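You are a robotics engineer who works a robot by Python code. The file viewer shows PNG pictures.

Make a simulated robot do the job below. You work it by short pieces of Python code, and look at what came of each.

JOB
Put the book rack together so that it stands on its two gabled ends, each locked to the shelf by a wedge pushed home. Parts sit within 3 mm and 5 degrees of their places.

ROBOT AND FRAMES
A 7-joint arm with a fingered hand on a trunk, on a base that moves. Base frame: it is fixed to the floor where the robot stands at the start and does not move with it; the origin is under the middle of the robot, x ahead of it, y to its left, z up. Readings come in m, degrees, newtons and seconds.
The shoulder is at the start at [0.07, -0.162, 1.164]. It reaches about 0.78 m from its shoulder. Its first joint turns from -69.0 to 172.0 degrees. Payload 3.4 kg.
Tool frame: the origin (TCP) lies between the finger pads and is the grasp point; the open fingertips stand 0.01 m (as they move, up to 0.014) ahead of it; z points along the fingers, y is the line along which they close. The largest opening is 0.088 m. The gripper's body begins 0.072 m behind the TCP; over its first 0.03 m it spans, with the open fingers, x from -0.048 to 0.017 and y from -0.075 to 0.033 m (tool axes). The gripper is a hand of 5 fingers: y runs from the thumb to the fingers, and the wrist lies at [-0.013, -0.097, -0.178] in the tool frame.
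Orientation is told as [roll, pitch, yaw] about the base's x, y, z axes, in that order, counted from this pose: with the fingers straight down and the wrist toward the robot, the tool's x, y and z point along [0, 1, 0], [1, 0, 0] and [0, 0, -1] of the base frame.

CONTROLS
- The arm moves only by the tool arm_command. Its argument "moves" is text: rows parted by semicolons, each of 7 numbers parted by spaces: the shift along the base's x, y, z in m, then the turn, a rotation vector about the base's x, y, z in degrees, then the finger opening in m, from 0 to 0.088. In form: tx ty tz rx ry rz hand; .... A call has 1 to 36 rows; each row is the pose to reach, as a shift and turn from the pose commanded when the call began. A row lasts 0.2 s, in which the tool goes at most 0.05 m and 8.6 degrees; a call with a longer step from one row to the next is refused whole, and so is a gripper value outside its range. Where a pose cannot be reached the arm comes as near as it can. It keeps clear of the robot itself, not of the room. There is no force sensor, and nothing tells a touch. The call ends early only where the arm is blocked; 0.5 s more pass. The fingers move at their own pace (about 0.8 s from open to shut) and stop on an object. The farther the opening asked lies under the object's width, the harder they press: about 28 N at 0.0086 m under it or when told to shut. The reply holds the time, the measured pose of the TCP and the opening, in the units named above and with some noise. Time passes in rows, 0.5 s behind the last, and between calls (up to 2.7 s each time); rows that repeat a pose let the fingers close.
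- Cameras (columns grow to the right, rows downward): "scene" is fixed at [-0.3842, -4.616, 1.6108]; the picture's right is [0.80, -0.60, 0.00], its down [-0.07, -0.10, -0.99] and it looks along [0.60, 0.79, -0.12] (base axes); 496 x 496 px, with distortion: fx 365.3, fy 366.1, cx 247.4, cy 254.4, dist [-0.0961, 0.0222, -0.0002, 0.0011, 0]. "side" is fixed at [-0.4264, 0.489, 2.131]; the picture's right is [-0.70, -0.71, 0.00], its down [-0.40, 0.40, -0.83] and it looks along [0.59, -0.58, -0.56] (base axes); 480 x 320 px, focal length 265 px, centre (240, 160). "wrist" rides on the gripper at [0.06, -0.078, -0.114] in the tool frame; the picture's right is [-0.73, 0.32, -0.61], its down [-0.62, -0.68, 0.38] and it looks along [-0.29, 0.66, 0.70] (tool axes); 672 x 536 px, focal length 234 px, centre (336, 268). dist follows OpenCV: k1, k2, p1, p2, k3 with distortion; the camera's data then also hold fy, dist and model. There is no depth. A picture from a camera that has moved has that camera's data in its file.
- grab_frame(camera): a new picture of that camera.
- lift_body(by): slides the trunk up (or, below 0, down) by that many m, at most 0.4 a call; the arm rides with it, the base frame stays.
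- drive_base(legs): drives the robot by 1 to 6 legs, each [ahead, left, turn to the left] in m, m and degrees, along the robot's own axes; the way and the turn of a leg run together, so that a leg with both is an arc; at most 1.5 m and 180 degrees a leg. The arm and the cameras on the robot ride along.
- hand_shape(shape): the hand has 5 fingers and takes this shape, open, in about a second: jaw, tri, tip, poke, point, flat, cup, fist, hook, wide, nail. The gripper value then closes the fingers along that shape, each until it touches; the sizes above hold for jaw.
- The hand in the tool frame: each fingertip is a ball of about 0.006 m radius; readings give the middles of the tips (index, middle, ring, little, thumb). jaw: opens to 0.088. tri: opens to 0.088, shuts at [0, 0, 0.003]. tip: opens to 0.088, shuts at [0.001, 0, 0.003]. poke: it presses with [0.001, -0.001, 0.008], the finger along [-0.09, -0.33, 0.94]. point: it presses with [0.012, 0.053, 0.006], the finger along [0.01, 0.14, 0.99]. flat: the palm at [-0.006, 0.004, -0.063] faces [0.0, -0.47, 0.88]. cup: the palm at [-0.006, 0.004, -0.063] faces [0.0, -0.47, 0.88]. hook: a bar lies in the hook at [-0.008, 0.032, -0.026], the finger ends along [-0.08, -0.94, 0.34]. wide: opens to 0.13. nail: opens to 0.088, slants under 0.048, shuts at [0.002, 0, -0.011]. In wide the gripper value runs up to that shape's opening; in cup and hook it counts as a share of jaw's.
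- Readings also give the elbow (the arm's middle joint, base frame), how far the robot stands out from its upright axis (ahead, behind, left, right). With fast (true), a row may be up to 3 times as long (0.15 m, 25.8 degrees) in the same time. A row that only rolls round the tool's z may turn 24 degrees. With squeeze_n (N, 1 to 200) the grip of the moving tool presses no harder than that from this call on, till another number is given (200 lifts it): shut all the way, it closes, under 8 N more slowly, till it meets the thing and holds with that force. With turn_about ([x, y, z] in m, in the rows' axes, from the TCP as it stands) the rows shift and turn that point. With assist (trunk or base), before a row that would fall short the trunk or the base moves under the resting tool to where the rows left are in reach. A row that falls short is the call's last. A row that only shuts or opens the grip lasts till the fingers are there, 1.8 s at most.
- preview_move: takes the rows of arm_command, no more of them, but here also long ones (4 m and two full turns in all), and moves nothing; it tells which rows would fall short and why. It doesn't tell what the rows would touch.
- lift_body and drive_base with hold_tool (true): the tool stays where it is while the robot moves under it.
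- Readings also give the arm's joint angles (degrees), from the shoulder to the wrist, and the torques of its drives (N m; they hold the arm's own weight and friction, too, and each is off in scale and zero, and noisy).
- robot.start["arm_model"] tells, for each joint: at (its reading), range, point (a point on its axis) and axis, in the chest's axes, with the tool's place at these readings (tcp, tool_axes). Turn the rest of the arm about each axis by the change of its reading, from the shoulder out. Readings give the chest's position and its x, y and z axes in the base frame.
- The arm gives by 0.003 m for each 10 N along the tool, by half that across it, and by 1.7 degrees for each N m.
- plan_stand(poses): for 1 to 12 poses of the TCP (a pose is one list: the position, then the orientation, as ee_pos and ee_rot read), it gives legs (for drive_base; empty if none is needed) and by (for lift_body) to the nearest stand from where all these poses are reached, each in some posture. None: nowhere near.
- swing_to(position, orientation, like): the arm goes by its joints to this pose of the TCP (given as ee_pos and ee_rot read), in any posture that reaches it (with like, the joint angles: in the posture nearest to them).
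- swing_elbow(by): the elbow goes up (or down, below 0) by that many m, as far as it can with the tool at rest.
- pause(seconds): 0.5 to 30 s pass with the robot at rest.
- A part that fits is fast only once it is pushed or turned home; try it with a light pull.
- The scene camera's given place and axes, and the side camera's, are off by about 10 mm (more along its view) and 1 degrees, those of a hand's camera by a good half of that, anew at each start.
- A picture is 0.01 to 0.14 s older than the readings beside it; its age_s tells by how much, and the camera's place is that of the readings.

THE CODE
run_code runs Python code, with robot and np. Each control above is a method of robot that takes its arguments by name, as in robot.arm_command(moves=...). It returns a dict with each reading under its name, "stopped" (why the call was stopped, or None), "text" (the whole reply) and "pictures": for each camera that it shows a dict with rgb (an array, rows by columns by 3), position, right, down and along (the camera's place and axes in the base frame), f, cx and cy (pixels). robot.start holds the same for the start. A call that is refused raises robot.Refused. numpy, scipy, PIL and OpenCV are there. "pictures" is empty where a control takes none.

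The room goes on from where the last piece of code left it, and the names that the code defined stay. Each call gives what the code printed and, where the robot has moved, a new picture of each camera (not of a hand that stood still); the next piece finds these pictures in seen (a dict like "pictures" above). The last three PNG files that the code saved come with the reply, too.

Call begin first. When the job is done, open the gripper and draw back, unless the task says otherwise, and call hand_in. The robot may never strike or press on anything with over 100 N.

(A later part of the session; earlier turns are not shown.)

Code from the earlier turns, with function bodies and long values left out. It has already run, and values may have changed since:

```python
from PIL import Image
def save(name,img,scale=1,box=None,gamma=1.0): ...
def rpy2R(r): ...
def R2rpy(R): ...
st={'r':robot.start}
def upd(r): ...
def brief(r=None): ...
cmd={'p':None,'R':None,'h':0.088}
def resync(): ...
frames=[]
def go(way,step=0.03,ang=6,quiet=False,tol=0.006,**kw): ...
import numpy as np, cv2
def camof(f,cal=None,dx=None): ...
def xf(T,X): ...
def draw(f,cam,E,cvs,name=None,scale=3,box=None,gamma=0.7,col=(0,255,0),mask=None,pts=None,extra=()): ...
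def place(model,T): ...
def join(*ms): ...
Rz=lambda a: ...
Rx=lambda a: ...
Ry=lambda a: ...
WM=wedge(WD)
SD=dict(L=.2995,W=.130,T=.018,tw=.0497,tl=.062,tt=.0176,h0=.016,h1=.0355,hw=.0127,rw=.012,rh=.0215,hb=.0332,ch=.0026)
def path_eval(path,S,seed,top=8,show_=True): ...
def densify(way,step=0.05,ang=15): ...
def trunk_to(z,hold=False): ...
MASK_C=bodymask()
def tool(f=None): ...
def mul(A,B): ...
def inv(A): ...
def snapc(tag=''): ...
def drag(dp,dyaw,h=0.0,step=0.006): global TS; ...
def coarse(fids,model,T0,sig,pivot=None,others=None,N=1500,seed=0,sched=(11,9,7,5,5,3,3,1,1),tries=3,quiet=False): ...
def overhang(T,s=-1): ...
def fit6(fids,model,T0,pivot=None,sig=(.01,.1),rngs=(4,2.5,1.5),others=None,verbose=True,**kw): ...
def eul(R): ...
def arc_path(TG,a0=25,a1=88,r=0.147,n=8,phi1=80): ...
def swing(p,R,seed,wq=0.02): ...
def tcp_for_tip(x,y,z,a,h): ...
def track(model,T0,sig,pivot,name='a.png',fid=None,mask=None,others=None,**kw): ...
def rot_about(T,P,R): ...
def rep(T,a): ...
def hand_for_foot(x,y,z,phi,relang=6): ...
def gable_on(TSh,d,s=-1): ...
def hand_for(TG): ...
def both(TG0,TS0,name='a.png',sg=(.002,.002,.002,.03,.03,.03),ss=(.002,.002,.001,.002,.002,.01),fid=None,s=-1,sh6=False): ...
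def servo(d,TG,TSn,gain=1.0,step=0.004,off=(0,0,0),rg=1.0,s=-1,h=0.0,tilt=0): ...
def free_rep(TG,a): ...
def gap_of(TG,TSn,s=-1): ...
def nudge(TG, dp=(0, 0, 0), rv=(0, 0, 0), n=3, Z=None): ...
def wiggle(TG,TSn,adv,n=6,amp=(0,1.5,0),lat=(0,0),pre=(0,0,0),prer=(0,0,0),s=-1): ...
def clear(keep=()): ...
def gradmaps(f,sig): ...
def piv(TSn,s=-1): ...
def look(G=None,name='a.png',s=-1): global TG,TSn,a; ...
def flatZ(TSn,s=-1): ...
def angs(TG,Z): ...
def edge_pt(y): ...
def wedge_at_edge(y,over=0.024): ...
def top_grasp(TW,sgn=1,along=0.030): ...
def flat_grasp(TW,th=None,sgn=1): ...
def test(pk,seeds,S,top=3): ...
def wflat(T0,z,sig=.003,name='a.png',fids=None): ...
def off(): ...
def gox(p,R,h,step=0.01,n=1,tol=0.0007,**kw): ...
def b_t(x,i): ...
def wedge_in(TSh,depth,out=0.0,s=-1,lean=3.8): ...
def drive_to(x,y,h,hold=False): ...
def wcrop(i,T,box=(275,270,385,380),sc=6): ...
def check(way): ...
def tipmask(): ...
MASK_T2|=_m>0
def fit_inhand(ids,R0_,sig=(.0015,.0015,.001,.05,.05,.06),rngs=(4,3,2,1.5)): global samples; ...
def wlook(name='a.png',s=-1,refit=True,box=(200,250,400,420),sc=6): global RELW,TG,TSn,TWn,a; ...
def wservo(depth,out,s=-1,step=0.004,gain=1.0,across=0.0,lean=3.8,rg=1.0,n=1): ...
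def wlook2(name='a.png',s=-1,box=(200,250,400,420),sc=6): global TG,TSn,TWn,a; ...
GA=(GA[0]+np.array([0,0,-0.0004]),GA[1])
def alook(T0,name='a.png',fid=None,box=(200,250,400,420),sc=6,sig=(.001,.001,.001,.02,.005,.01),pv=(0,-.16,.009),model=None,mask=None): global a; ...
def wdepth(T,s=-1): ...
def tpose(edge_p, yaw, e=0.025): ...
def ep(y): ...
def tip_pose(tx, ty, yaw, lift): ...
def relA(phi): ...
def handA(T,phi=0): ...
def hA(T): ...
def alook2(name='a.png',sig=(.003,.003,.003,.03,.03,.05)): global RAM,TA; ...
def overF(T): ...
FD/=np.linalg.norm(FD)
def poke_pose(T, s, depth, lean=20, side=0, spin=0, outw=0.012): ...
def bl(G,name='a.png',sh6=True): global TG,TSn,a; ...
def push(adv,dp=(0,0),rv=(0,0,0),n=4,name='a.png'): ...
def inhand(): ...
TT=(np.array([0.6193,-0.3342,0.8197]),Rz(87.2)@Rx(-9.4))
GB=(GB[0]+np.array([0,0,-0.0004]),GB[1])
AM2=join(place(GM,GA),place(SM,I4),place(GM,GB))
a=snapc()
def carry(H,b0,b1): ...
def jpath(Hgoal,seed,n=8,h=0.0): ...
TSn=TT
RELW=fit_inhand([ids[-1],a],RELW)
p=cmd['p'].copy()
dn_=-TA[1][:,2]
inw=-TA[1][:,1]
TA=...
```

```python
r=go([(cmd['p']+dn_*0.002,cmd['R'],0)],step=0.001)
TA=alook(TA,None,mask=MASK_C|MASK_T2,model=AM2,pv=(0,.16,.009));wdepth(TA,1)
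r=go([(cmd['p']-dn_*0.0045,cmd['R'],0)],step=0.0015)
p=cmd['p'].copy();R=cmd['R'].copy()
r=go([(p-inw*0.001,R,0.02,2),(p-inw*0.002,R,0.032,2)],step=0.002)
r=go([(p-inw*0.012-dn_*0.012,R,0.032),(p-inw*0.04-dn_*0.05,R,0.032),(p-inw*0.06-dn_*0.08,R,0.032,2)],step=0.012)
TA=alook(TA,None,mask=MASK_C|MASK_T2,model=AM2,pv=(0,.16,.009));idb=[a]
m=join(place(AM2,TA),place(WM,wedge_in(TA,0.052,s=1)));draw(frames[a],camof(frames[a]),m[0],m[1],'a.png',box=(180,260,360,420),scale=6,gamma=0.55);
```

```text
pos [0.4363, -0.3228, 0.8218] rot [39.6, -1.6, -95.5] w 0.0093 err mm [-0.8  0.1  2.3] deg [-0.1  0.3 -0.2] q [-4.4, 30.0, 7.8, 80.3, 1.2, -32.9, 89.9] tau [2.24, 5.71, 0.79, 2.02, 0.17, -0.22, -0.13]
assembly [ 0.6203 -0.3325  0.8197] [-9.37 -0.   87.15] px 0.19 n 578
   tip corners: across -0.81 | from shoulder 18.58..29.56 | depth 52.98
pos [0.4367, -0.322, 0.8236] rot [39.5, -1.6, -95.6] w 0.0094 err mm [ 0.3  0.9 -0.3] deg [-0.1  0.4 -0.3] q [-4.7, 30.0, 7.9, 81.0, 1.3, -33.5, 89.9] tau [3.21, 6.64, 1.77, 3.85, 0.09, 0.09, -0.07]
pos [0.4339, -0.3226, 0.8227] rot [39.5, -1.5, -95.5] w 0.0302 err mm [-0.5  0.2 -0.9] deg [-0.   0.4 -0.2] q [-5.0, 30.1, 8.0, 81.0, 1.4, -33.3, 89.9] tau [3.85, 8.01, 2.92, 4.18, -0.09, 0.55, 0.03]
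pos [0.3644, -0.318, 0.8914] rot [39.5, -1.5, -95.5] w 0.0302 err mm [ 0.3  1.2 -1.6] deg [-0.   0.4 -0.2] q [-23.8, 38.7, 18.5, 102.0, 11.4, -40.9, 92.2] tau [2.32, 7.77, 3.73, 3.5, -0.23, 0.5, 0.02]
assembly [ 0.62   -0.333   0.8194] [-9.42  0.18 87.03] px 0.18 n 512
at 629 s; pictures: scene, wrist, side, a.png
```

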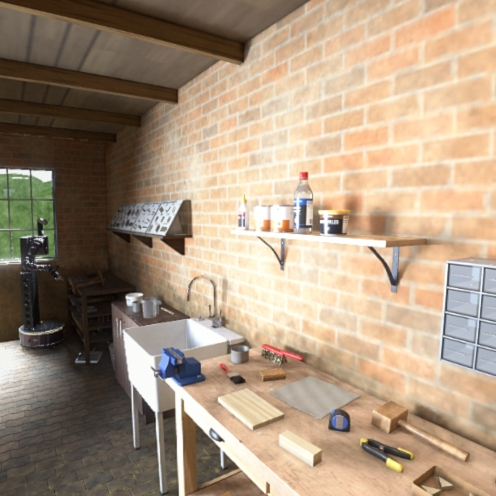

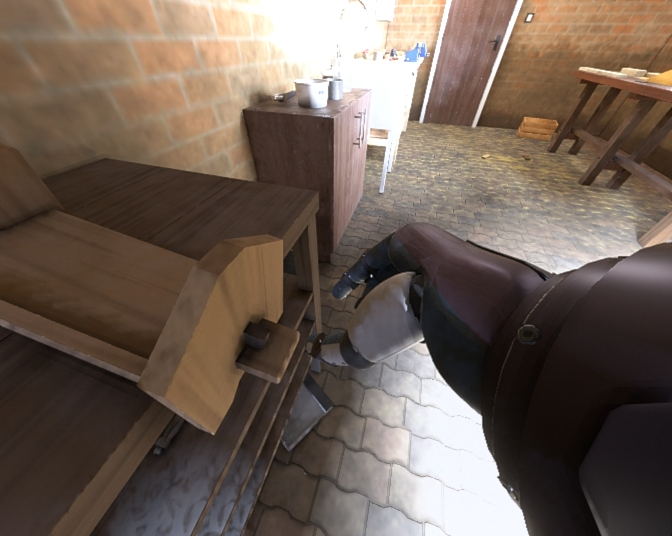

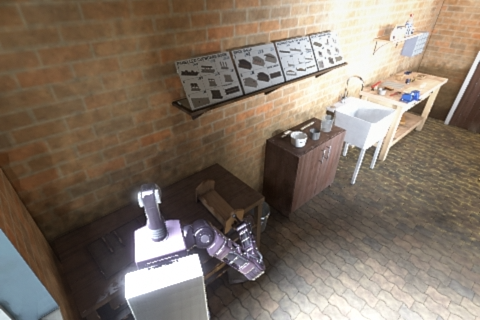

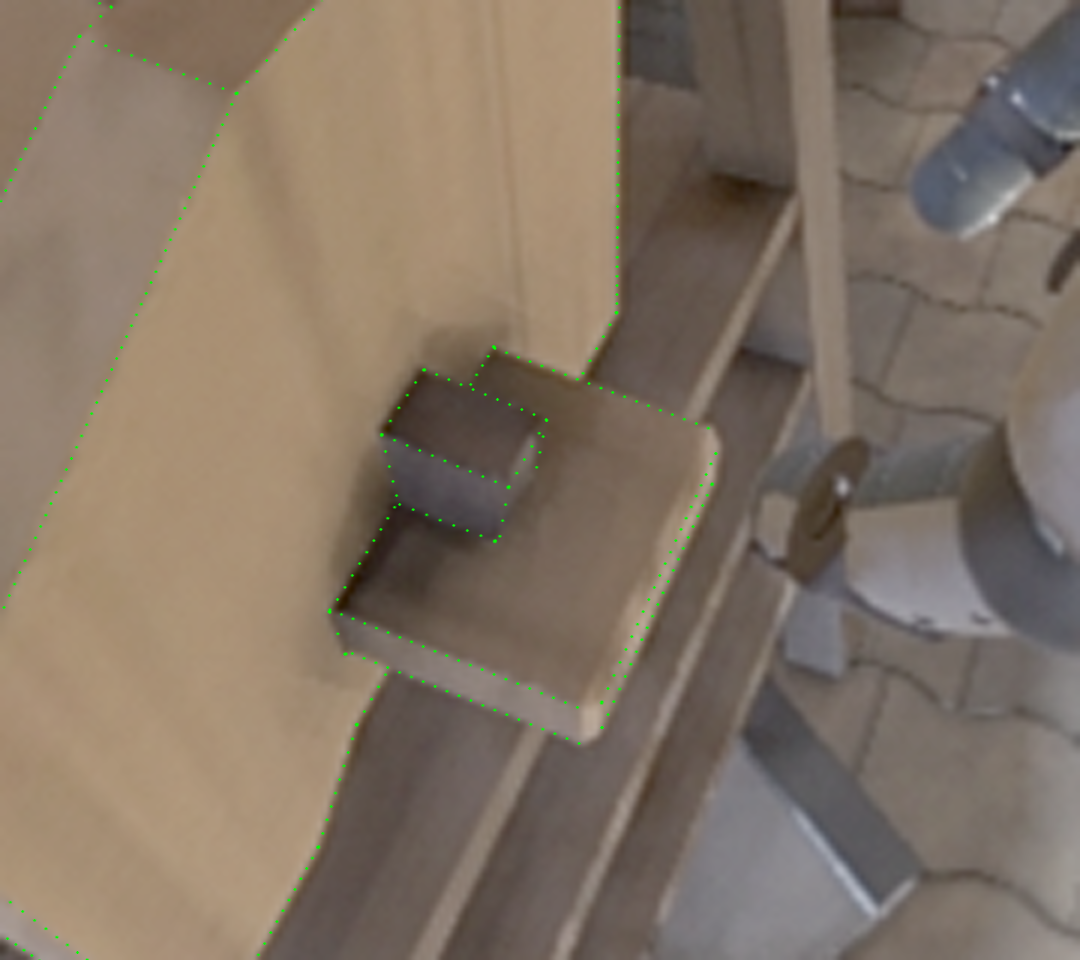

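```python
TT=(np.array([0.6201,-0.333,0.8197]),Rz(87.1)@Rx(-9.42))
r=upd(robot.hand_shape(shape='poke'));resync();print(r['fingertips'],r['width'],cmd['h'])
Hk=poke_pose(TT,1,0.052,lean=20);print(Hk[0],R2rpy(Hk[1]))
upS=TT[1][:,2];outS=TT[1][:,1]
way=[(Hk[0]+upS*0.05+outS*0.025,Hk[1],cmd['h']),(Hk[0]+upS*0.015,Hk[1],cmd['h'])];check(way)
i=snapc();save('a.png',frames[i]['rgb'],4,(220,200,460,420),0.6)
```

```text
[[0.0015, 0.0062, 0.004], [-0.007, -0.0031, -0.0376], [-0.0215, -0.006, -0.0433], [-0.0321, -0.0065, -0.0472], [0.0073, 0.0013, -0.033]] 0.0 0.032
[ 0.4311 -0.3217  0.8364] [  36.1534  -15.8261 -104.1691]
[  0.19   0.27 -24.9    1.28] margin 23 elbow z 0.99 [-24.  38.  19. 102.  11. -41.  92.] [ -5.  18.  14.  90. -29. -42.  97.]
[[-24.  38.  19. 102.  11. -41.  92.]
 [-17.  30.  17. 102.  -5. -45.  93.]
 [-11.  21.  16. 100. -23. -47.  94.]
 [ -5.  18.  14.  90. -29. -42.  97.]]
every row is in reach
at 631 s; pictures: scene, wrist, side, a.png
```

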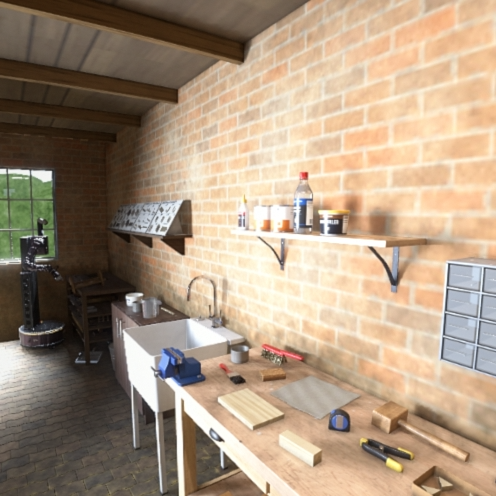

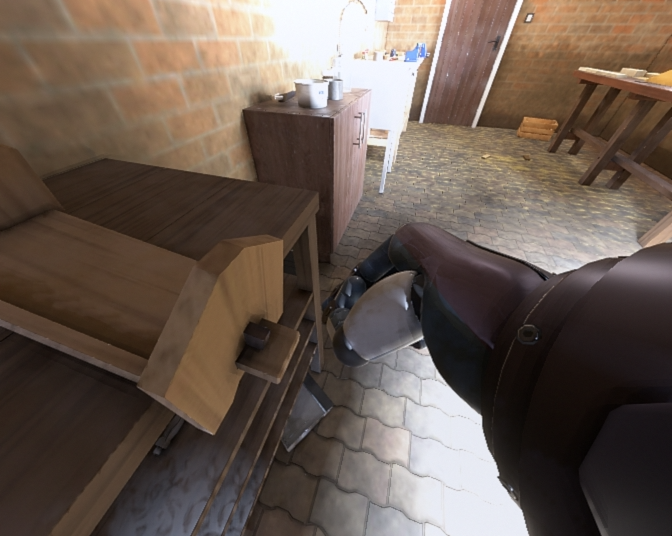

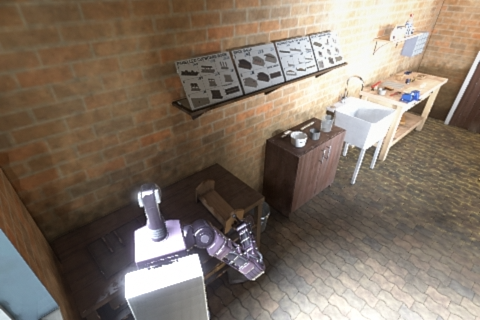

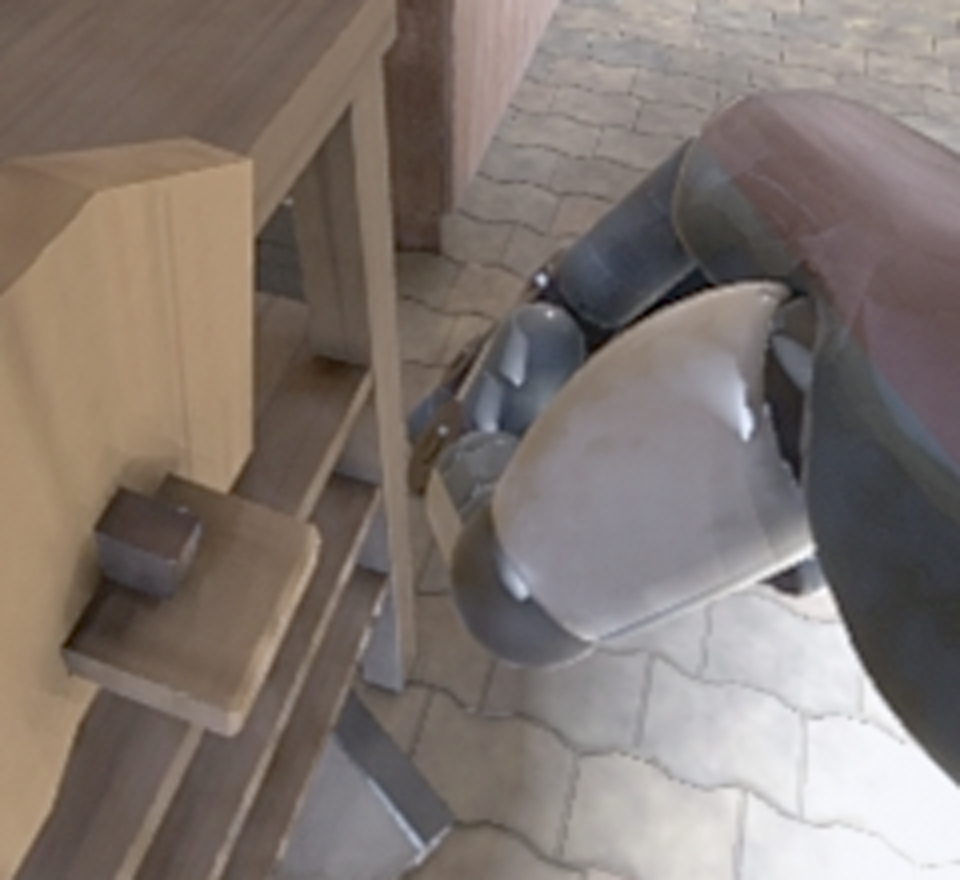

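```python
for h in(0.088,0.0):
    r=go([(cmd['p'],cmd['R'],h,4)],quiet=True,squeeze_n=200);print(h,r['width'],r['fingertips'])
i=snapc();save('a.png',frames[i]['rgb'],4,(220,200,460,420),0.6)
```

```text
0.088 0.0 [[0.0016, -0.0001, 0.0032], [-0.0069, -0.0029, -0.0399], [-0.0214, -0.0063, -0.0464], [-0.0329, -0.0074, -0.052], [0.005, -0.0018, -0.0352]]
0.0 0.0 [[0.0016, -0.0001, 0.0032], [-0.0069, -0.0029, -0.0399], [-0.0214, -0.0063, -0.0464], [-0.0329, -0.0074, -0.052], [0.005, -0.0018, -0.0352]]
at 633 s; pictures: scene, wrist, side, a.png
```

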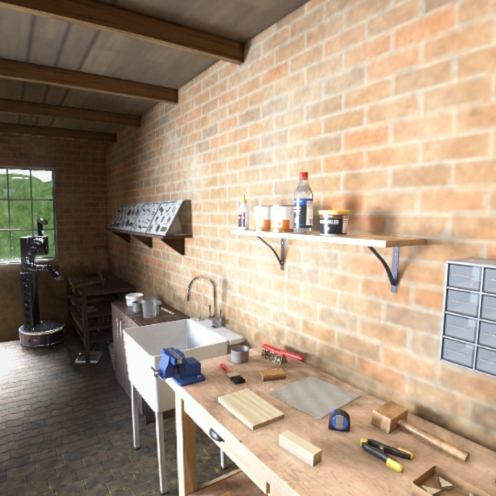

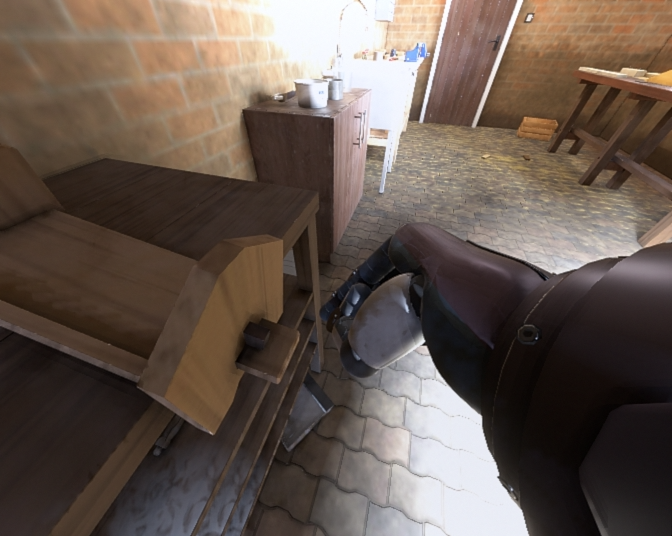

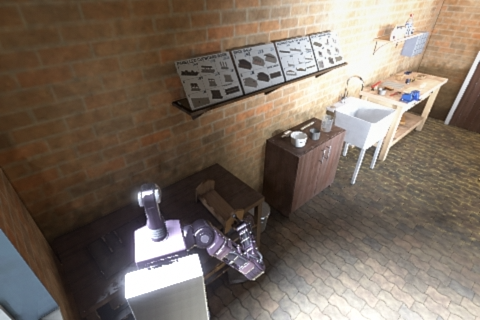

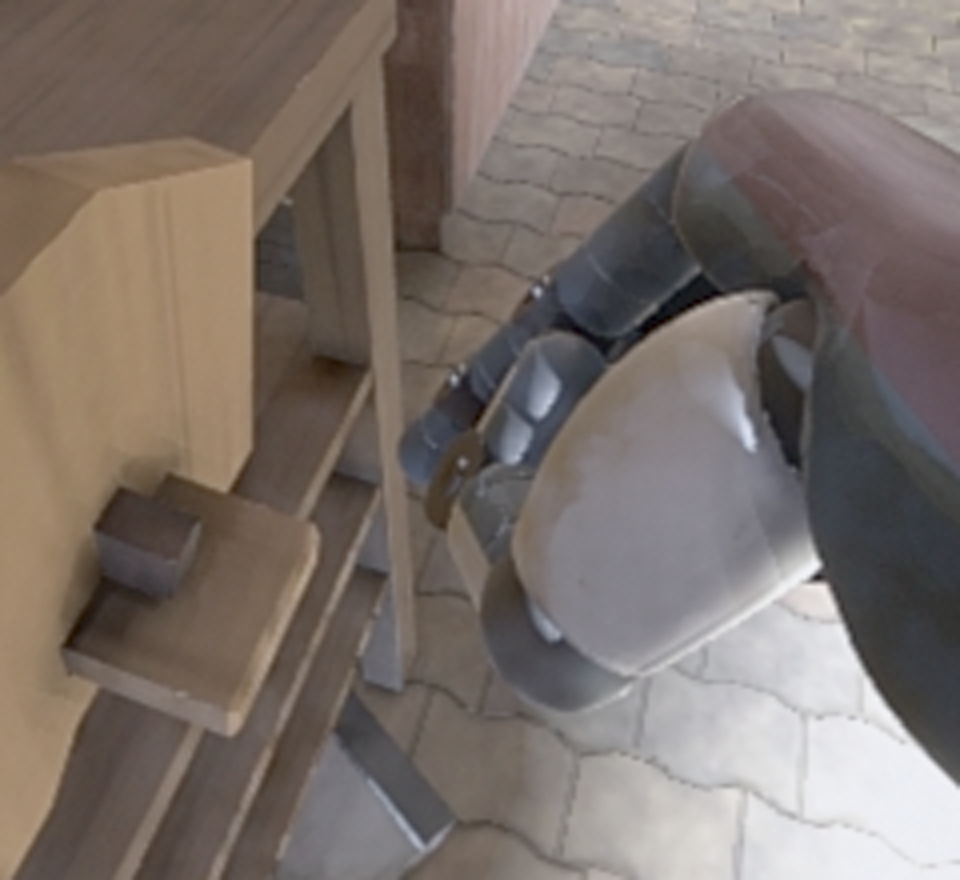

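```python
BALL=np.array([0.0016,0.0,0.0032])
def poke_pose(T,s,depth,lean=20,side=0,spin=0,outw=0.012):
    inward=T[1]@np.array([0,-s*1.,0]);up=T[1][:,2];ac=np.cross(-up,inward)
    fx=np.array([1.,0,0]);fx=fx-FD*(fx@FD);fx/=np.linalg.norm(fx);Ft=np.stack([fx,np.cross(FD,fx),FD],1)
    W=np.stack([inward,ac,-up],1)@Ry(lean)@Rx(side)@Rz(spin)
    R=W@Ft.T;P_=xf(T,np.array([0,s*(SD['L']/2+.018+outw),.0178+.075-depth+0.0058]))
    return (P_-R@BALL,R)
MASK_P=MASK_C.copy().astype(np.uint8);cv2.fillPoly(MASK_P,[np.array([[316,312],[345,268],[400,220],[430,240],[430,380],[350,384],[325,340]])],1);MASK_P=MASK_P.astype(bool)
def plook(T0,s,name='a.png',depth=0.052):
    global TA
    TA=alook(T0,None,mask=MASK_P,model=AM2,pv=(0,s*.16,.009),sig=(.0015,.0015,.0015,.01,.005,.01))
    r=st['r'];bc=xf(mul(inv(TA),tool(a)),np.array(r['fingertips'][0]))
    e=np.array(r['ee_pos'])-cmd['p']
    print('   ball: across %.1f | from gable face %.1f | over tenon %.2f | tip in tool'%(bc[0]*1000,(s*bc[1]-SD['L']/2-.018)*1000,(bc[2]-.0178)*1000),r['fingertips'][0],'| lag up %.1f'%(e@TA[1][:,2]*1000),'tau',r['joint torques'])
    if name:
        m=join(place(AM2,TA),place(WM,wedge_in(TA,depth,s=s)));draw(frames[a],camof(frames[a]),m[0],m[1],name,box=(250,250,390,390),scale=7,gamma=0.55)
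Hk=poke_pose(TT,1,0.052,lean=18)
go([(Hk[0]+upS*0.05+outS*0.025,Hk[1],0.0)],step=0.02,ang=4)
gox(Hk[0]+upS*0.008,Hk[1],0.0,step=0.008)
plook(TT,1)
```

```text
pos [0.4002, -0.3199, 0.884] rot [34.2, -15.9, -103.5] w 0.0 err mm [0.5 0.9 0.8] deg [ 0.3 -0.2  0.1] q [-10.5, 23.5, 14.4, 99.6, -21.8, -49.2, 93.4] tau [3.66, 5.98, 2.59, 4.61, -0.46, 0.46, 0.07]
at [0.4299, -0.3234, 0.8461] miss mm [-1.3 -1.   0.3] w 0.0 q [-3.7, 20.0, 11.6, 87.5, -29.3, -43.1, 97.4]
assembly [ 0.6203 -0.3335  0.8199] [-9.41  0.08 87.04] px 0.21 n 560
   ball: across -1.4 | from gable face 12.8 | over tenon 37.44 | tip in tool [0.0016, -0.0001, 0.0032] | lag up 0.6 tau [4.31, 6.21, 2.03, 5.1, -0.27, 0.25, 0.02]
at 637 s; pictures: scene, wrist, side, a.png
```

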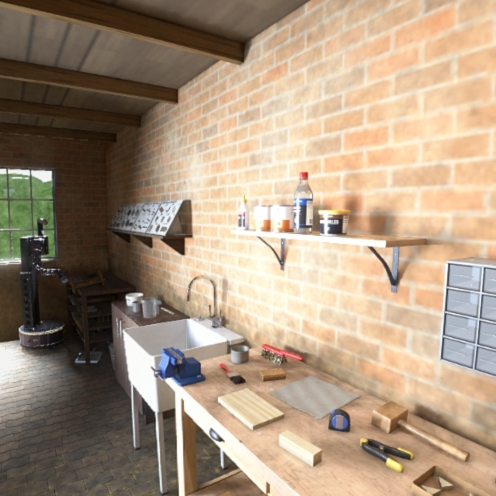

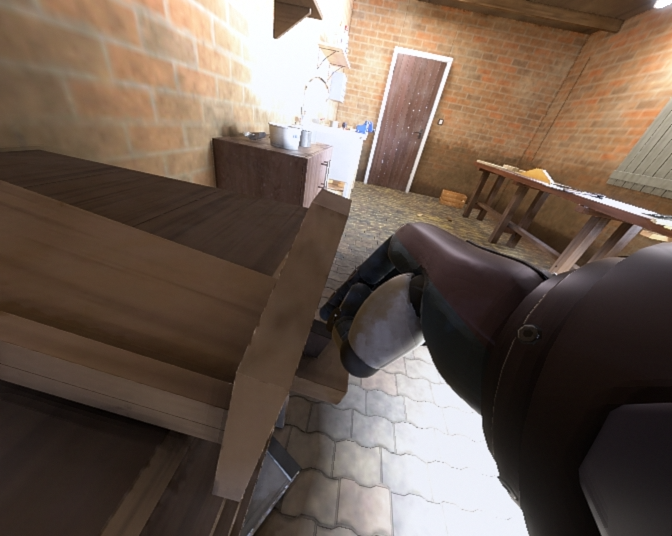

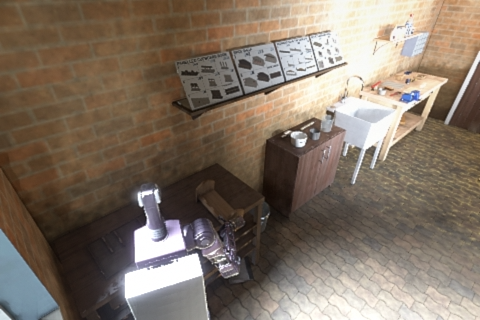

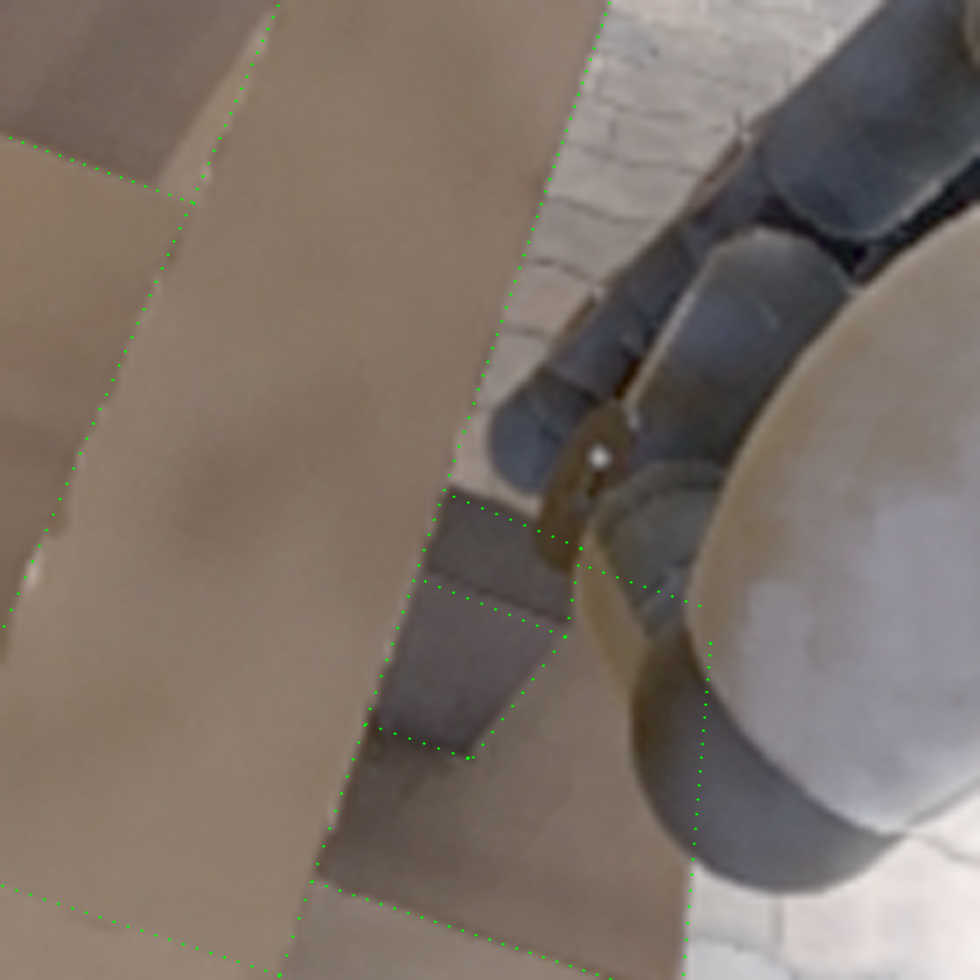

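```python
p=cmd['p']+TT[1][:,0]*0.0012-outS*0.0008
r=go([(p-upS*0.0075,cmd['R'],0.0)],step=0.002,quiet=True);plook(TA,1,None)
for k in range(3):
    r=go([(cmd['p']-upS*0.002,cmd['R'],0.0,2)],step=0.001,quiet=True);plook(TA,1)
    if eul(TA[1])[0]<-9.9: break
```

```text
assembly [ 0.6215 -0.3327  0.8191] [-9.43  0.09 87.04] px 0.21 n 534
   ball: across 0.6 | from gable face 12.0 | over tenon 30.75 | tip in tool [0.0016, -0.0001, 0.0032] | lag up 0.8 tau [4.24, 4.46, 1.61, 3.58, -0.2, 0.12, 0.0]
assembly [ 0.6209 -0.3326  0.8187] [-9.47  0.1  87.1 ] px 0.21 n 543
   ball: across 1.5 | from gable face 12.4 | over tenon 30.19 | tip in tool [0.0016, -0.001, 0.0025] | lag up 2.1 tau [3.44, 3.44, 0.96, 2.73, 0.07, 0.03, -0.05]
assembly [ 0.6211 -0.3333  0.8188] [-9.45  0.07 87.06] px 0.22 n 538
   ball: across 0.9 | from gable face 12.1 | over tenon 30.04 | tip in tool [0.0016, -0.001, 0.0025] | lag up 4.1 tau [2.54, 2.85, 0.48, 1.64, 0.27, -0.15, -0.09]
assembly [ 0.6205 -0.3326  0.8193] [-9.5   0.09 87.04] px 0.22 n 536
   ball: across 0.5 | from gable face 12.7 | over tenon 30.96 | tip in tool [0.0015, 0.0002, 0.0016] | lag up 5.9 tau [1.35, 2.35, -0.09, 0.19, 0.51, -0.45, -0.16]
at 640 s; pictures: scene, wrist, side, a.png
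```

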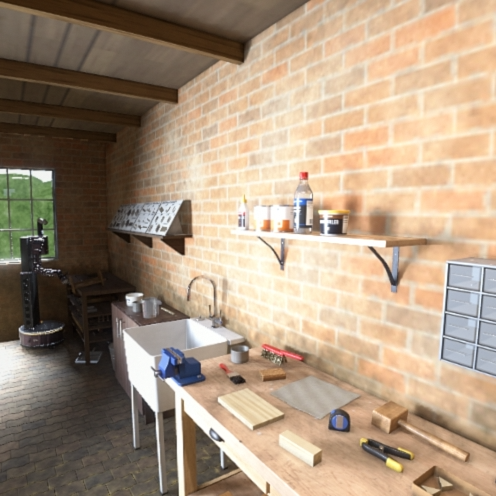

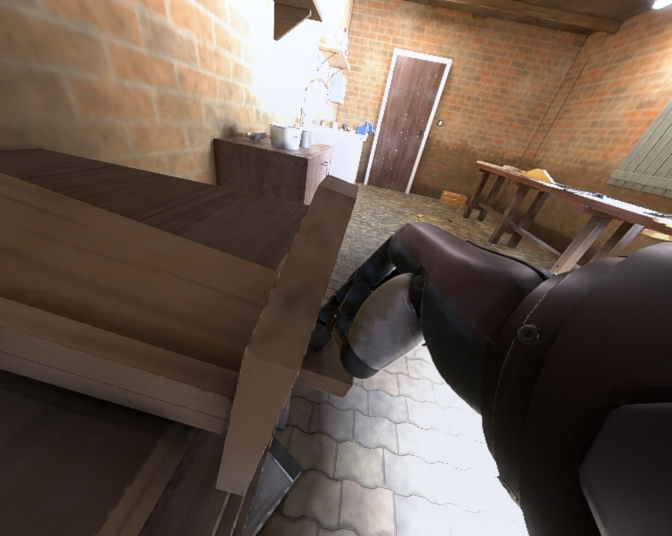

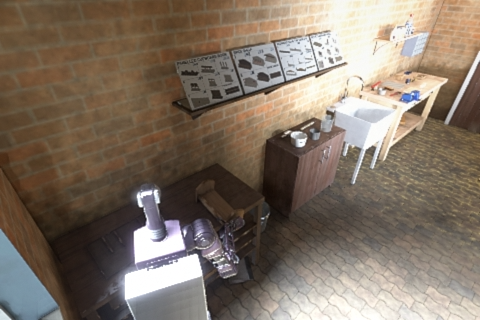

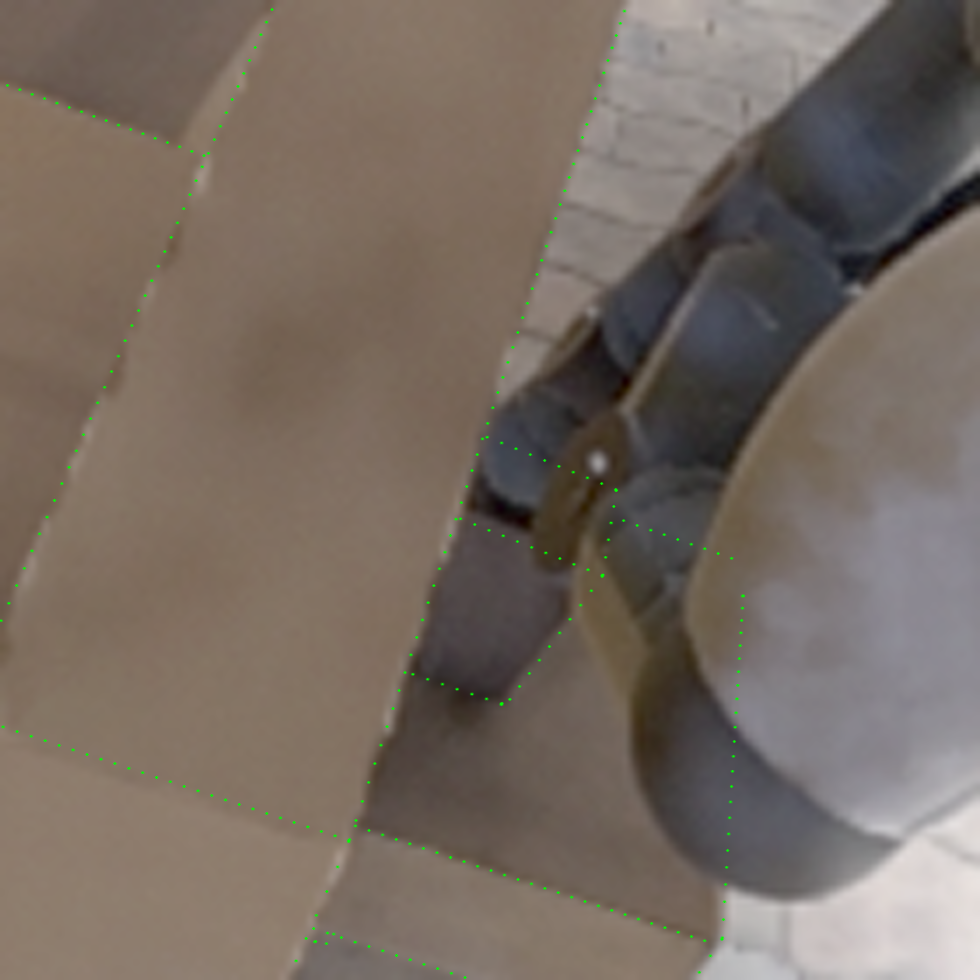

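```python
r=go([(cmd['p']+upS*0.02,cmd['R'],0.0)],step=0.004,quiet=True)
r=go([(cmd['p']+upS*0.05+outS*0.04,cmd['R'],0.0),(np.array([0.33,-0.31,1.05]),rpy2R([38,-2,-95]),0.0)],step=0.02,ang=4)
def boxpts(lo,hi,n=5): return np.array(np.meshgrid(*[np.linspace(a_,b_,n) for a_,b_ in zip(lo,hi)])).reshape(3,-1).T
HP=np.vstack([boxpts([-.048,-.046,-.109],[.02,.035,-.022]),boxpts([-.048,-.075,-.102],[.017,.033,-.072]),boxpts([.04,-.098,-.134],[.08,-.058,-.094],3),boxpts([-.058,-.14,-.22],[.035,-.05,-.12])])
def gclear(H,TGx):
    L=xf(mul(inv(TGx),H),HP);top=np.where(np.abs(L[:,0])<.015,.175,.175-(np.abs(L[:,0])-.015)*0.7)
    d=np.maximum(np.maximum(np.abs(L[:,2])-.009,np.abs(L[:,0])-.075),(L[:,1]-top)*0.8);return d.min()*1000
TGA=mul(TT,GA);print('check with the pose just used',gclear(Hk,mul(TT,GB)))
S=np.array([[x,y,h,z] for x,y in[(0.10,-.5),(0.11,-.58),(0.15,-.66),(0.18,-.72),(0.21,-.8),(0.25,-.88),(0.15,-.36),(0.19,-.28),(0.2,-.2),(0.21,-.1)] for h in range(30,91,15) for z in(1.1,1.2,1.3)])
for lean,side,spin in[(15,0,0),(15,-10,0),(15,0,-20),(15,0,20),(20,0,35),(20,0,-35)]:
    H=poke_pose(TT,-1,0.052,lean,side,spin);print((lean,side,spin),np.round(R2rpy(H[1])),'clear %.1f'%gclear(H,TGA))
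    test(densify([(H[0]+[0.02,0,.14],H[1]),(H[0]+[0,0,-.012],H[1])]),[[16,100,-51,47,5,57,108],[56,74,-42,47,123,-63,-46]],S,1)
```

```text
pos [0.3316, -0.3104, 1.05] rot [38.2, -2.1, -94.8] w 0.0 err mm [ 1.6 -0.4  0. ] deg [-0.1 -0.2  0.2] q [-33.8, 45.5, 44.5, 125.5, 32.2, -65.5, 84.3] tau [1.05, 8.52, 4.15, 2.58, -0.29, 0.53, 0.01]
check with the pose just used -1.5577886712636098
(15, 0, 0) [ 11. -19.  83.] clear -2.3
[ 0.18 -0.72 90.    1.2 ] margin 35 elbow z 1.16 [ 20. 102. -54.  57.   3.  46. 105.] [ 23.  86. -70.  51.  21.  42.  82.]
[ 0.25 -0.88 90.    1.2 ] margin 28 elbow z 1.08 [ 56.  75. -47.  52. 113. -46. -32.] [ 34.  61. -31.  43. 120. -37. -51.]
(15, -10, 0) [ 12. -29.  82.] clear -4.7
[ 0.21 -0.8  90.    1.1 ] margin 42 elbow z 1.10 [  8. 105. -27.  62.  -4.  38. 117.] [ 24.  92. -53.  66.  13.  29.  90.]
[ 0.25 -0.88 90.    1.1 ] margin 36 elbow z 1.02 [ 61.  80. -42.  60. 111. -45. -26.] [ 24.  74. -24.  63. 127. -28. -44.]
(15, 0, -20) [ 11. -21. 103.] clear -0.4
[ 0.1 -0.5 30.   1.1] margin -99 elbow z 1.19 [-66. 147.  41.   6.  19.  81.  97.] [-66. 147.  41.   6.  19.  81.  97.]
[ 0.1 -0.5 30.   1.1] margin -99 elbow z 1.15 [ 96.  20. -58.   2. 117. -81. -79.] [ 96.  20. -58.   2. 117. -81. -79.]
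(15, 0, 20) [ 11. -17.  64.] clear -8.2
[ 0.11 -0.58 75.    1.2 ] margin 43 elbow z 1.17 [ 10. 104. -43.  65.  -2.  34. 115.] [ 17.  87. -59.  60.  14.  28.  90.]
[ 0.21 -0.8  90.    1.2 ] margin 49 elbow z 1.15 [ 27.  98. -43.  76. 109. -22.   3.] [ 16.  84. -47.  70. 114.  -4.  -7.]
(20, 0, 35) [ 14. -13.  48.] clear -8.9
[ 0.19 -0.28 45.    1.3 ] margin 46 elbow z 1.23 [ 18. 101. -58.  89.   7.  25.  96.] [ 19.  81. -71.  72.  28.  26.  66.]
[ 0.15 -0.66 75.    1.2 ] margin 50 elbow z 1.16 [ 35.  94. -43.  82.  92. -31.  21.] [ 25.  84. -53.  77.  72. -10.  38.]
(20, 0, -35) [ 15. -25. 117.] clear -0.3
[ 0.1 -0.5 30.   1.1] margin -99 elbow z 1.21 [-58. 141.  38.  27.  22.  73.  87.] [-58. 141.  38.  27.  22.  73.  87.]
[ 0.1 -0.5 30.   1.1] margin -99 elbow z 1.15 [ 96.  21. -56.   2. 118. -81. -83.] [ 96.  21. -56.   2. 118. -81. -83.]
at 645 s; pictures: scene, wrist, side
```

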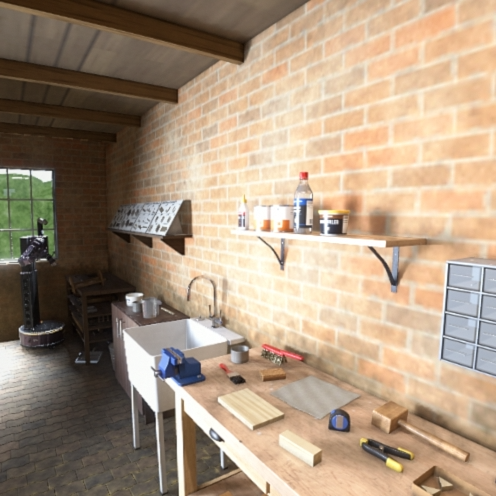

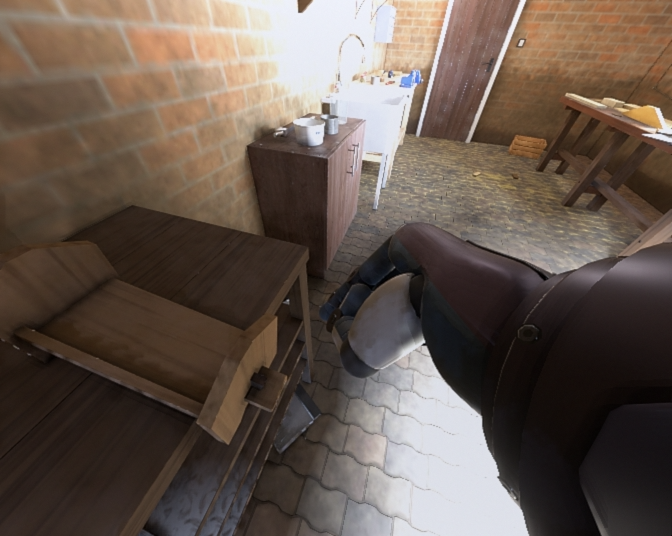

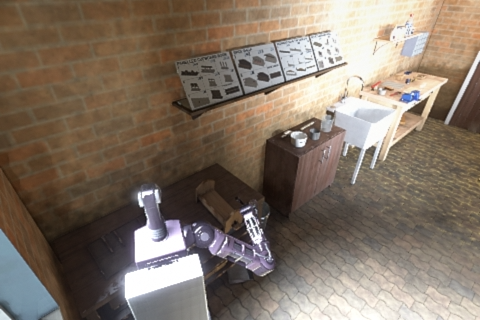

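```python
trunk_to(1.38)
drive_to(0.07,-0.08,-25)
b=st['r']['robot x, y, heading'];drive_to(b[0],b[1],75)
drive_to(0.07,-0.73,75)
b=st['r']['robot x, y, heading'];drive_to(b[0],b[1],89)
trunk_to(1.32)
Hk=poke_pose(TT,-1,0.052,18,-4,5)
swing(Hk[0]+[0.02-0.11,0,0.26],Hk[1],[20,102,-54,57,3,46,105])
```

```text
t 647.3 pos [0.3306, -0.3106, 1.1522] rot [38.2, -2.1, -94.8] w 0.0 stopped None 
  q [-34.5, 45.9, 44.5, 125.4, 32.1, -64.9, 84.9] tau [0.31, 8.52, 4.59, 3.03, -0.19, 0.4, 0.05] elbow [0.0062, -0.0721, 1.2038] base [0.194, 0.2709, -24.9]
t 650.5 pos [0.2068, -0.6646, 1.1507] rot [38.4, -2.0, -94.8] w 0.0 stopped None 
  q [-34.4, 45.9, 44.4, 125.4, 32.2, -64.9, 85.0] tau [0.59, 8.36, 4.26, 3.09, -0.35, 0.41, 0.06] elbow [-0.1179, -0.4284, 1.2038] base [0.0708, -0.0735, -24.8]
t 655.0 pos [0.6252, 0.1537, 1.1515] rot [38.1, -2.0, 4.6] w 0.0 stopped None 
  q [-34.4, 45.9, 44.4, 125.4, 32.2, -65.0, 85.0] tau [0.57, 7.79, 4.4, 2.78, -0.25, 0.52, 0.01] elbow [0.4474, -0.2091, 1.2022] base [0.0674, -0.0773, 74.3]
t 659.1 pos [0.6289, -0.4913, 1.1521] rot [38.3, -2.0, 5.3] w 0.0 stopped None 
  q [-34.4, 45.9, 44.4, 125.4, 32.2, -65.0, 85.0] tau [0.51, 8.04, 4.32, 2.56, -0.24, 0.5, 0.02] elbow [0.4554, -0.8559, 1.2067] base [0.0737, -0.7296, 75.3]
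t 660.5 pos [0.5572, -0.3691, 1.1509] rot [38.3, -2.0, 18.9] w 0.0 stopped None 
  q [-34.4, 45.9, 44.4, 125.4, 32.2, -65.0, 85.0] tau [0.43, 7.75, 4.39, 2.91, -0.27, 0.51, 0.03] elbow [0.4752, -0.7656, 1.2034] base [0.0741, -0.7275, 88.7]
t 661.9 pos [0.5573, -0.3673, 1.0894] rot [38.2, -2.1, 18.9] w 0.0 stopped None 
  q [-34.4, 46.1, 44.4, 125.4, 32.2, -65.0, 85.2] tau [0.86, 7.76, 4.12, 2.48, -0.35, 0.57, 0.03] elbow [0.4743, -0.763, 1.142] base [0.0741, -0.7275, 88.7]
ik [ 23. 102. -56.  63.   8.  38. 106.] [0.] elbow [ 0.5412 -0.6725  1.3662]
t 665.5 pos [0.7008, -0.3432, 1.1578] rot [15.2, -22.0, 76.9] w 0.0 stopped None 
  q [23.4, 103.8, -57.5, 66.5, 9.4, 36.5, 104.8] tau [3.28, 13.71, 4.33, -1.79, 0.53, -0.06, 0.0] elbow [0.5453, -0.6748, 1.3724] base [0.0741, -0.7275, 88.7]
at 665 s; pictures: scene, wrist, side
```

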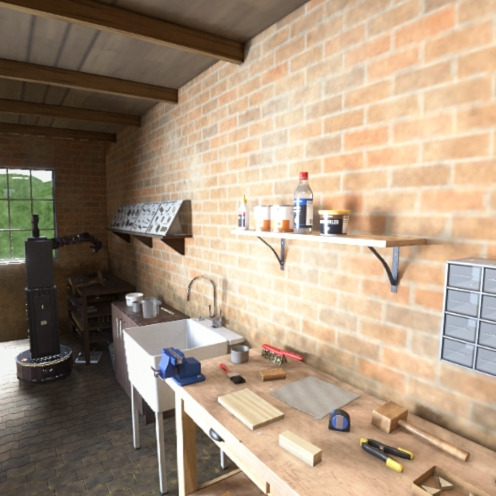

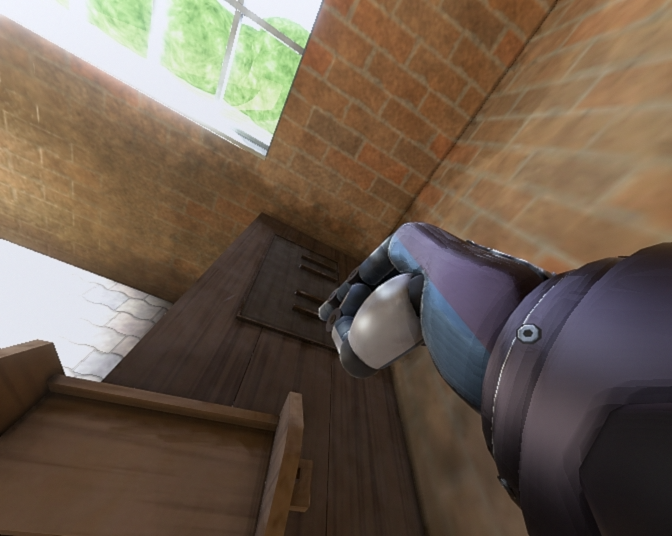

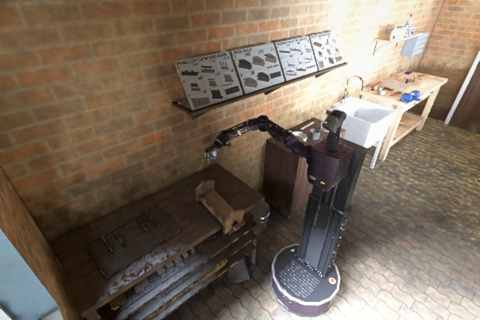

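```python
r=upd(robot.pause(seconds=0.5));brief();print(r['chest position'],r['fingertips'],cmd['p'])
TA=alook(TT,box=(0,300,380,536),sc=3,model=AM2,sig=(.003,.003,.002,.005,.005,.01),pv=(0,-.1,0),mask=MASK_P);print(TT[0],eul(TT[1]),overF(TA))
```

```text
t 666.0 pos [0.7008, -0.3431, 1.1579] rot [15.2, -22.0, 76.9] w 0.0 stopped None 
  q [23.4, 103.8, -57.5, 66.5, 9.5, 36.5, 104.8] tau [3.18, 13.11, 4.23, -2.04, 0.49, 0.03, 0.03] elbow [0.5453, -0.6748, 1.3724] base [0.0741, -0.7275, 88.7]
[0.0789, -0.7297, 1.3208] [[0.0015, -0.0006, 0.0027], [-0.0069, -0.0029, -0.0399], [-0.0214, -0.0063, -0.0464], [-0.0329, -0.0074, -0.052], [0.0045, -0.0023, -0.0351]] [ 0.7008 -0.3432  1.1578]
assembly [ 0.6192 -0.331   0.8199] [-9.71 -0.37 87.21] px 0.11 n 387
[ 0.6201 -0.333   0.8197] [-9.42  0.   87.1 ] [30.4, 31.6]
at 666 s; pictures: scene, wrist, side, a.png
```

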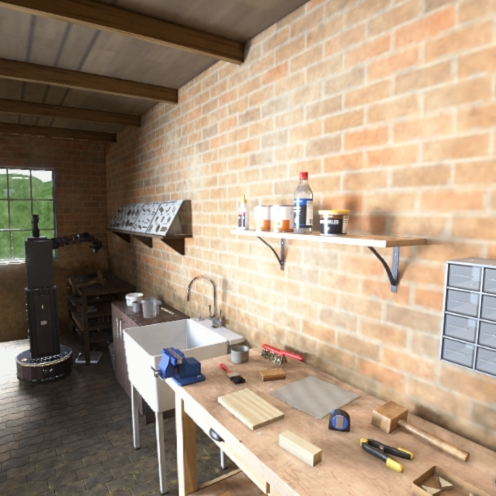

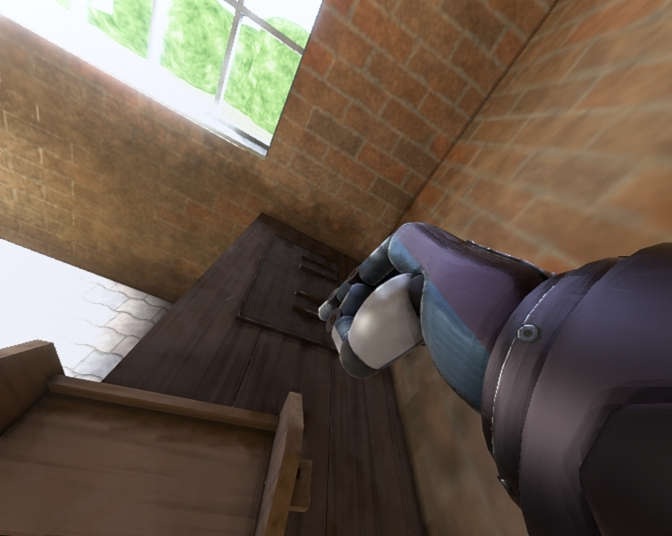

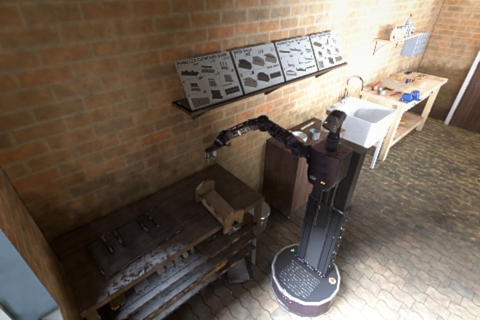

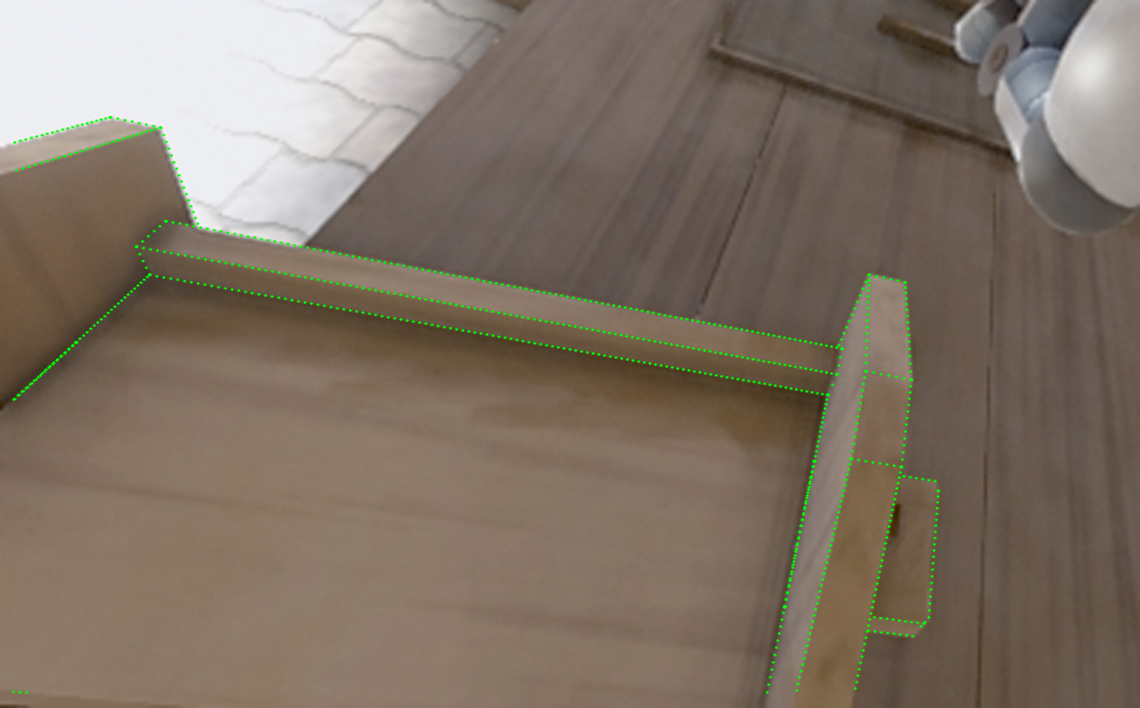

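```python
import inspect
print(brief() if callable(brief) and brief.__code__.co_argcount==0 else '')
print(st['r']['text'][:1500])
```

```text
time: 666.0
ee_pos: [0.7008, -0.3431, 1.1579]
ee_rot: [15.2, -22.0, 76.9]
width: 0.0
shape: poke
fingertips: [[0.0015, -0.0006, 0.0027], [-0.0069, -0.0029, -0.0399], [-0.0214, -0.0063, -0.0464], [-0.0329, -0.0074, -0.052], [0.0045, -0.0023, -0.0351]]
joint angles: [23.4, 103.8, -57.5, 66.5, 9.5, 36.5, 104.8]
joint torques: [3.18, 13.11, 4.23, -2.04, 0.49, 0.03, 0.03]
elbow: [0.5453, -0.6748, 1.3724]
trunk travel left (down, up): [-0.806, 0.134]
robot x, y, heading: [0.0741, -0.7275, 88.7]
stands out: [0.424, 0.261, 0.261, 0.686]
chest position: [0.0789, -0.7297, 1.3208]
chest axes: [[0.0217, 0.9998, 0.0002], [-0.9998, 0.0217, 0.0029], [0.0029, -0.0002, 1.0]]
at 666 s; pictures: none, as the robot has not moved
```

```python
trunk_to(1.21)
print(Hk[0],R2rpy(Hk[1]),upS,outS)
for bx in (0.16,0.18,0.20):
    S=np.array([[bx,-0.73,88.7,1.21]])
    way=[(Hk[0]+upS*0.12-outS*0.025,Hk[1]),(Hk[0]+upS*0.05-outS*0.025,Hk[1]),(Hk[0]+upS*0.008,Hk[1]),(Hk[0]-upS*0.015,Hk[1])]
    sc,Qs=path_eval(densify(way),S,st['r']['joint angles'],1)
    print(bx,sc,np.round(Qs[[0,-1],0]))
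```

```text
t 668.0 pos [0.7014, -0.3426, 1.0475] rot [15.2, -22.0, 76.9] w 0.0 stopped None 
  q [23.4, 103.8, -57.5, 66.5, 9.6, 36.5, 104.7] tau [3.47, 12.91, 4.14, -2.23, 0.55, 0.02, 0.01] elbow [0.546, -0.6751, 1.2613] base [0.0741, -0.7275, 88.7]
[ 0.7917 -0.3431  0.8976] [ 15.1698 -21.9237  76.5705] [-0.1635  0.0083  0.9865] [-0.9853  0.0499 -0.1637]
[ 0.16 -0.73 88.7   1.21] margin 20 elbow z 1.13 [ 23.  97. -56.  57.   6.  40. 104.] [ 22.  76. -58.  35.  11.  46.  90.]
0.16 [20.4625] [[ 23.  97. -56.  57.   6.  40. 104.]
 [ 22.  76. -58.  35.  11.  46.  90.]]
[ 0.18 -0.73 88.7   1.21] margin 34 elbow z 1.15 [ 27. 101. -62.  66.  11.  35. 101.] [ 24.  82. -70.  49.  27.  39.  81.]
0.18 [33.8758] [[ 27. 101. -62.  66.  11.  35. 101.]
 [ 24.  82. -70.  49.  27.  39.  81.]]
[ 0.2  -0.73 88.7   1.21] margin 44 elbow z 1.17 [ 30. 103. -65.  74.  14.  30.  98.] [ 30.  86. -79.  59.  37.  35.  73.]
0.2 [43.6215] [[ 30. 103. -65.  74.  14.  30.  98.]
 [ 30.  86. -79.  59.  37.  35.  73.]]
at 668 s; pictures: scene, wrist, side
```

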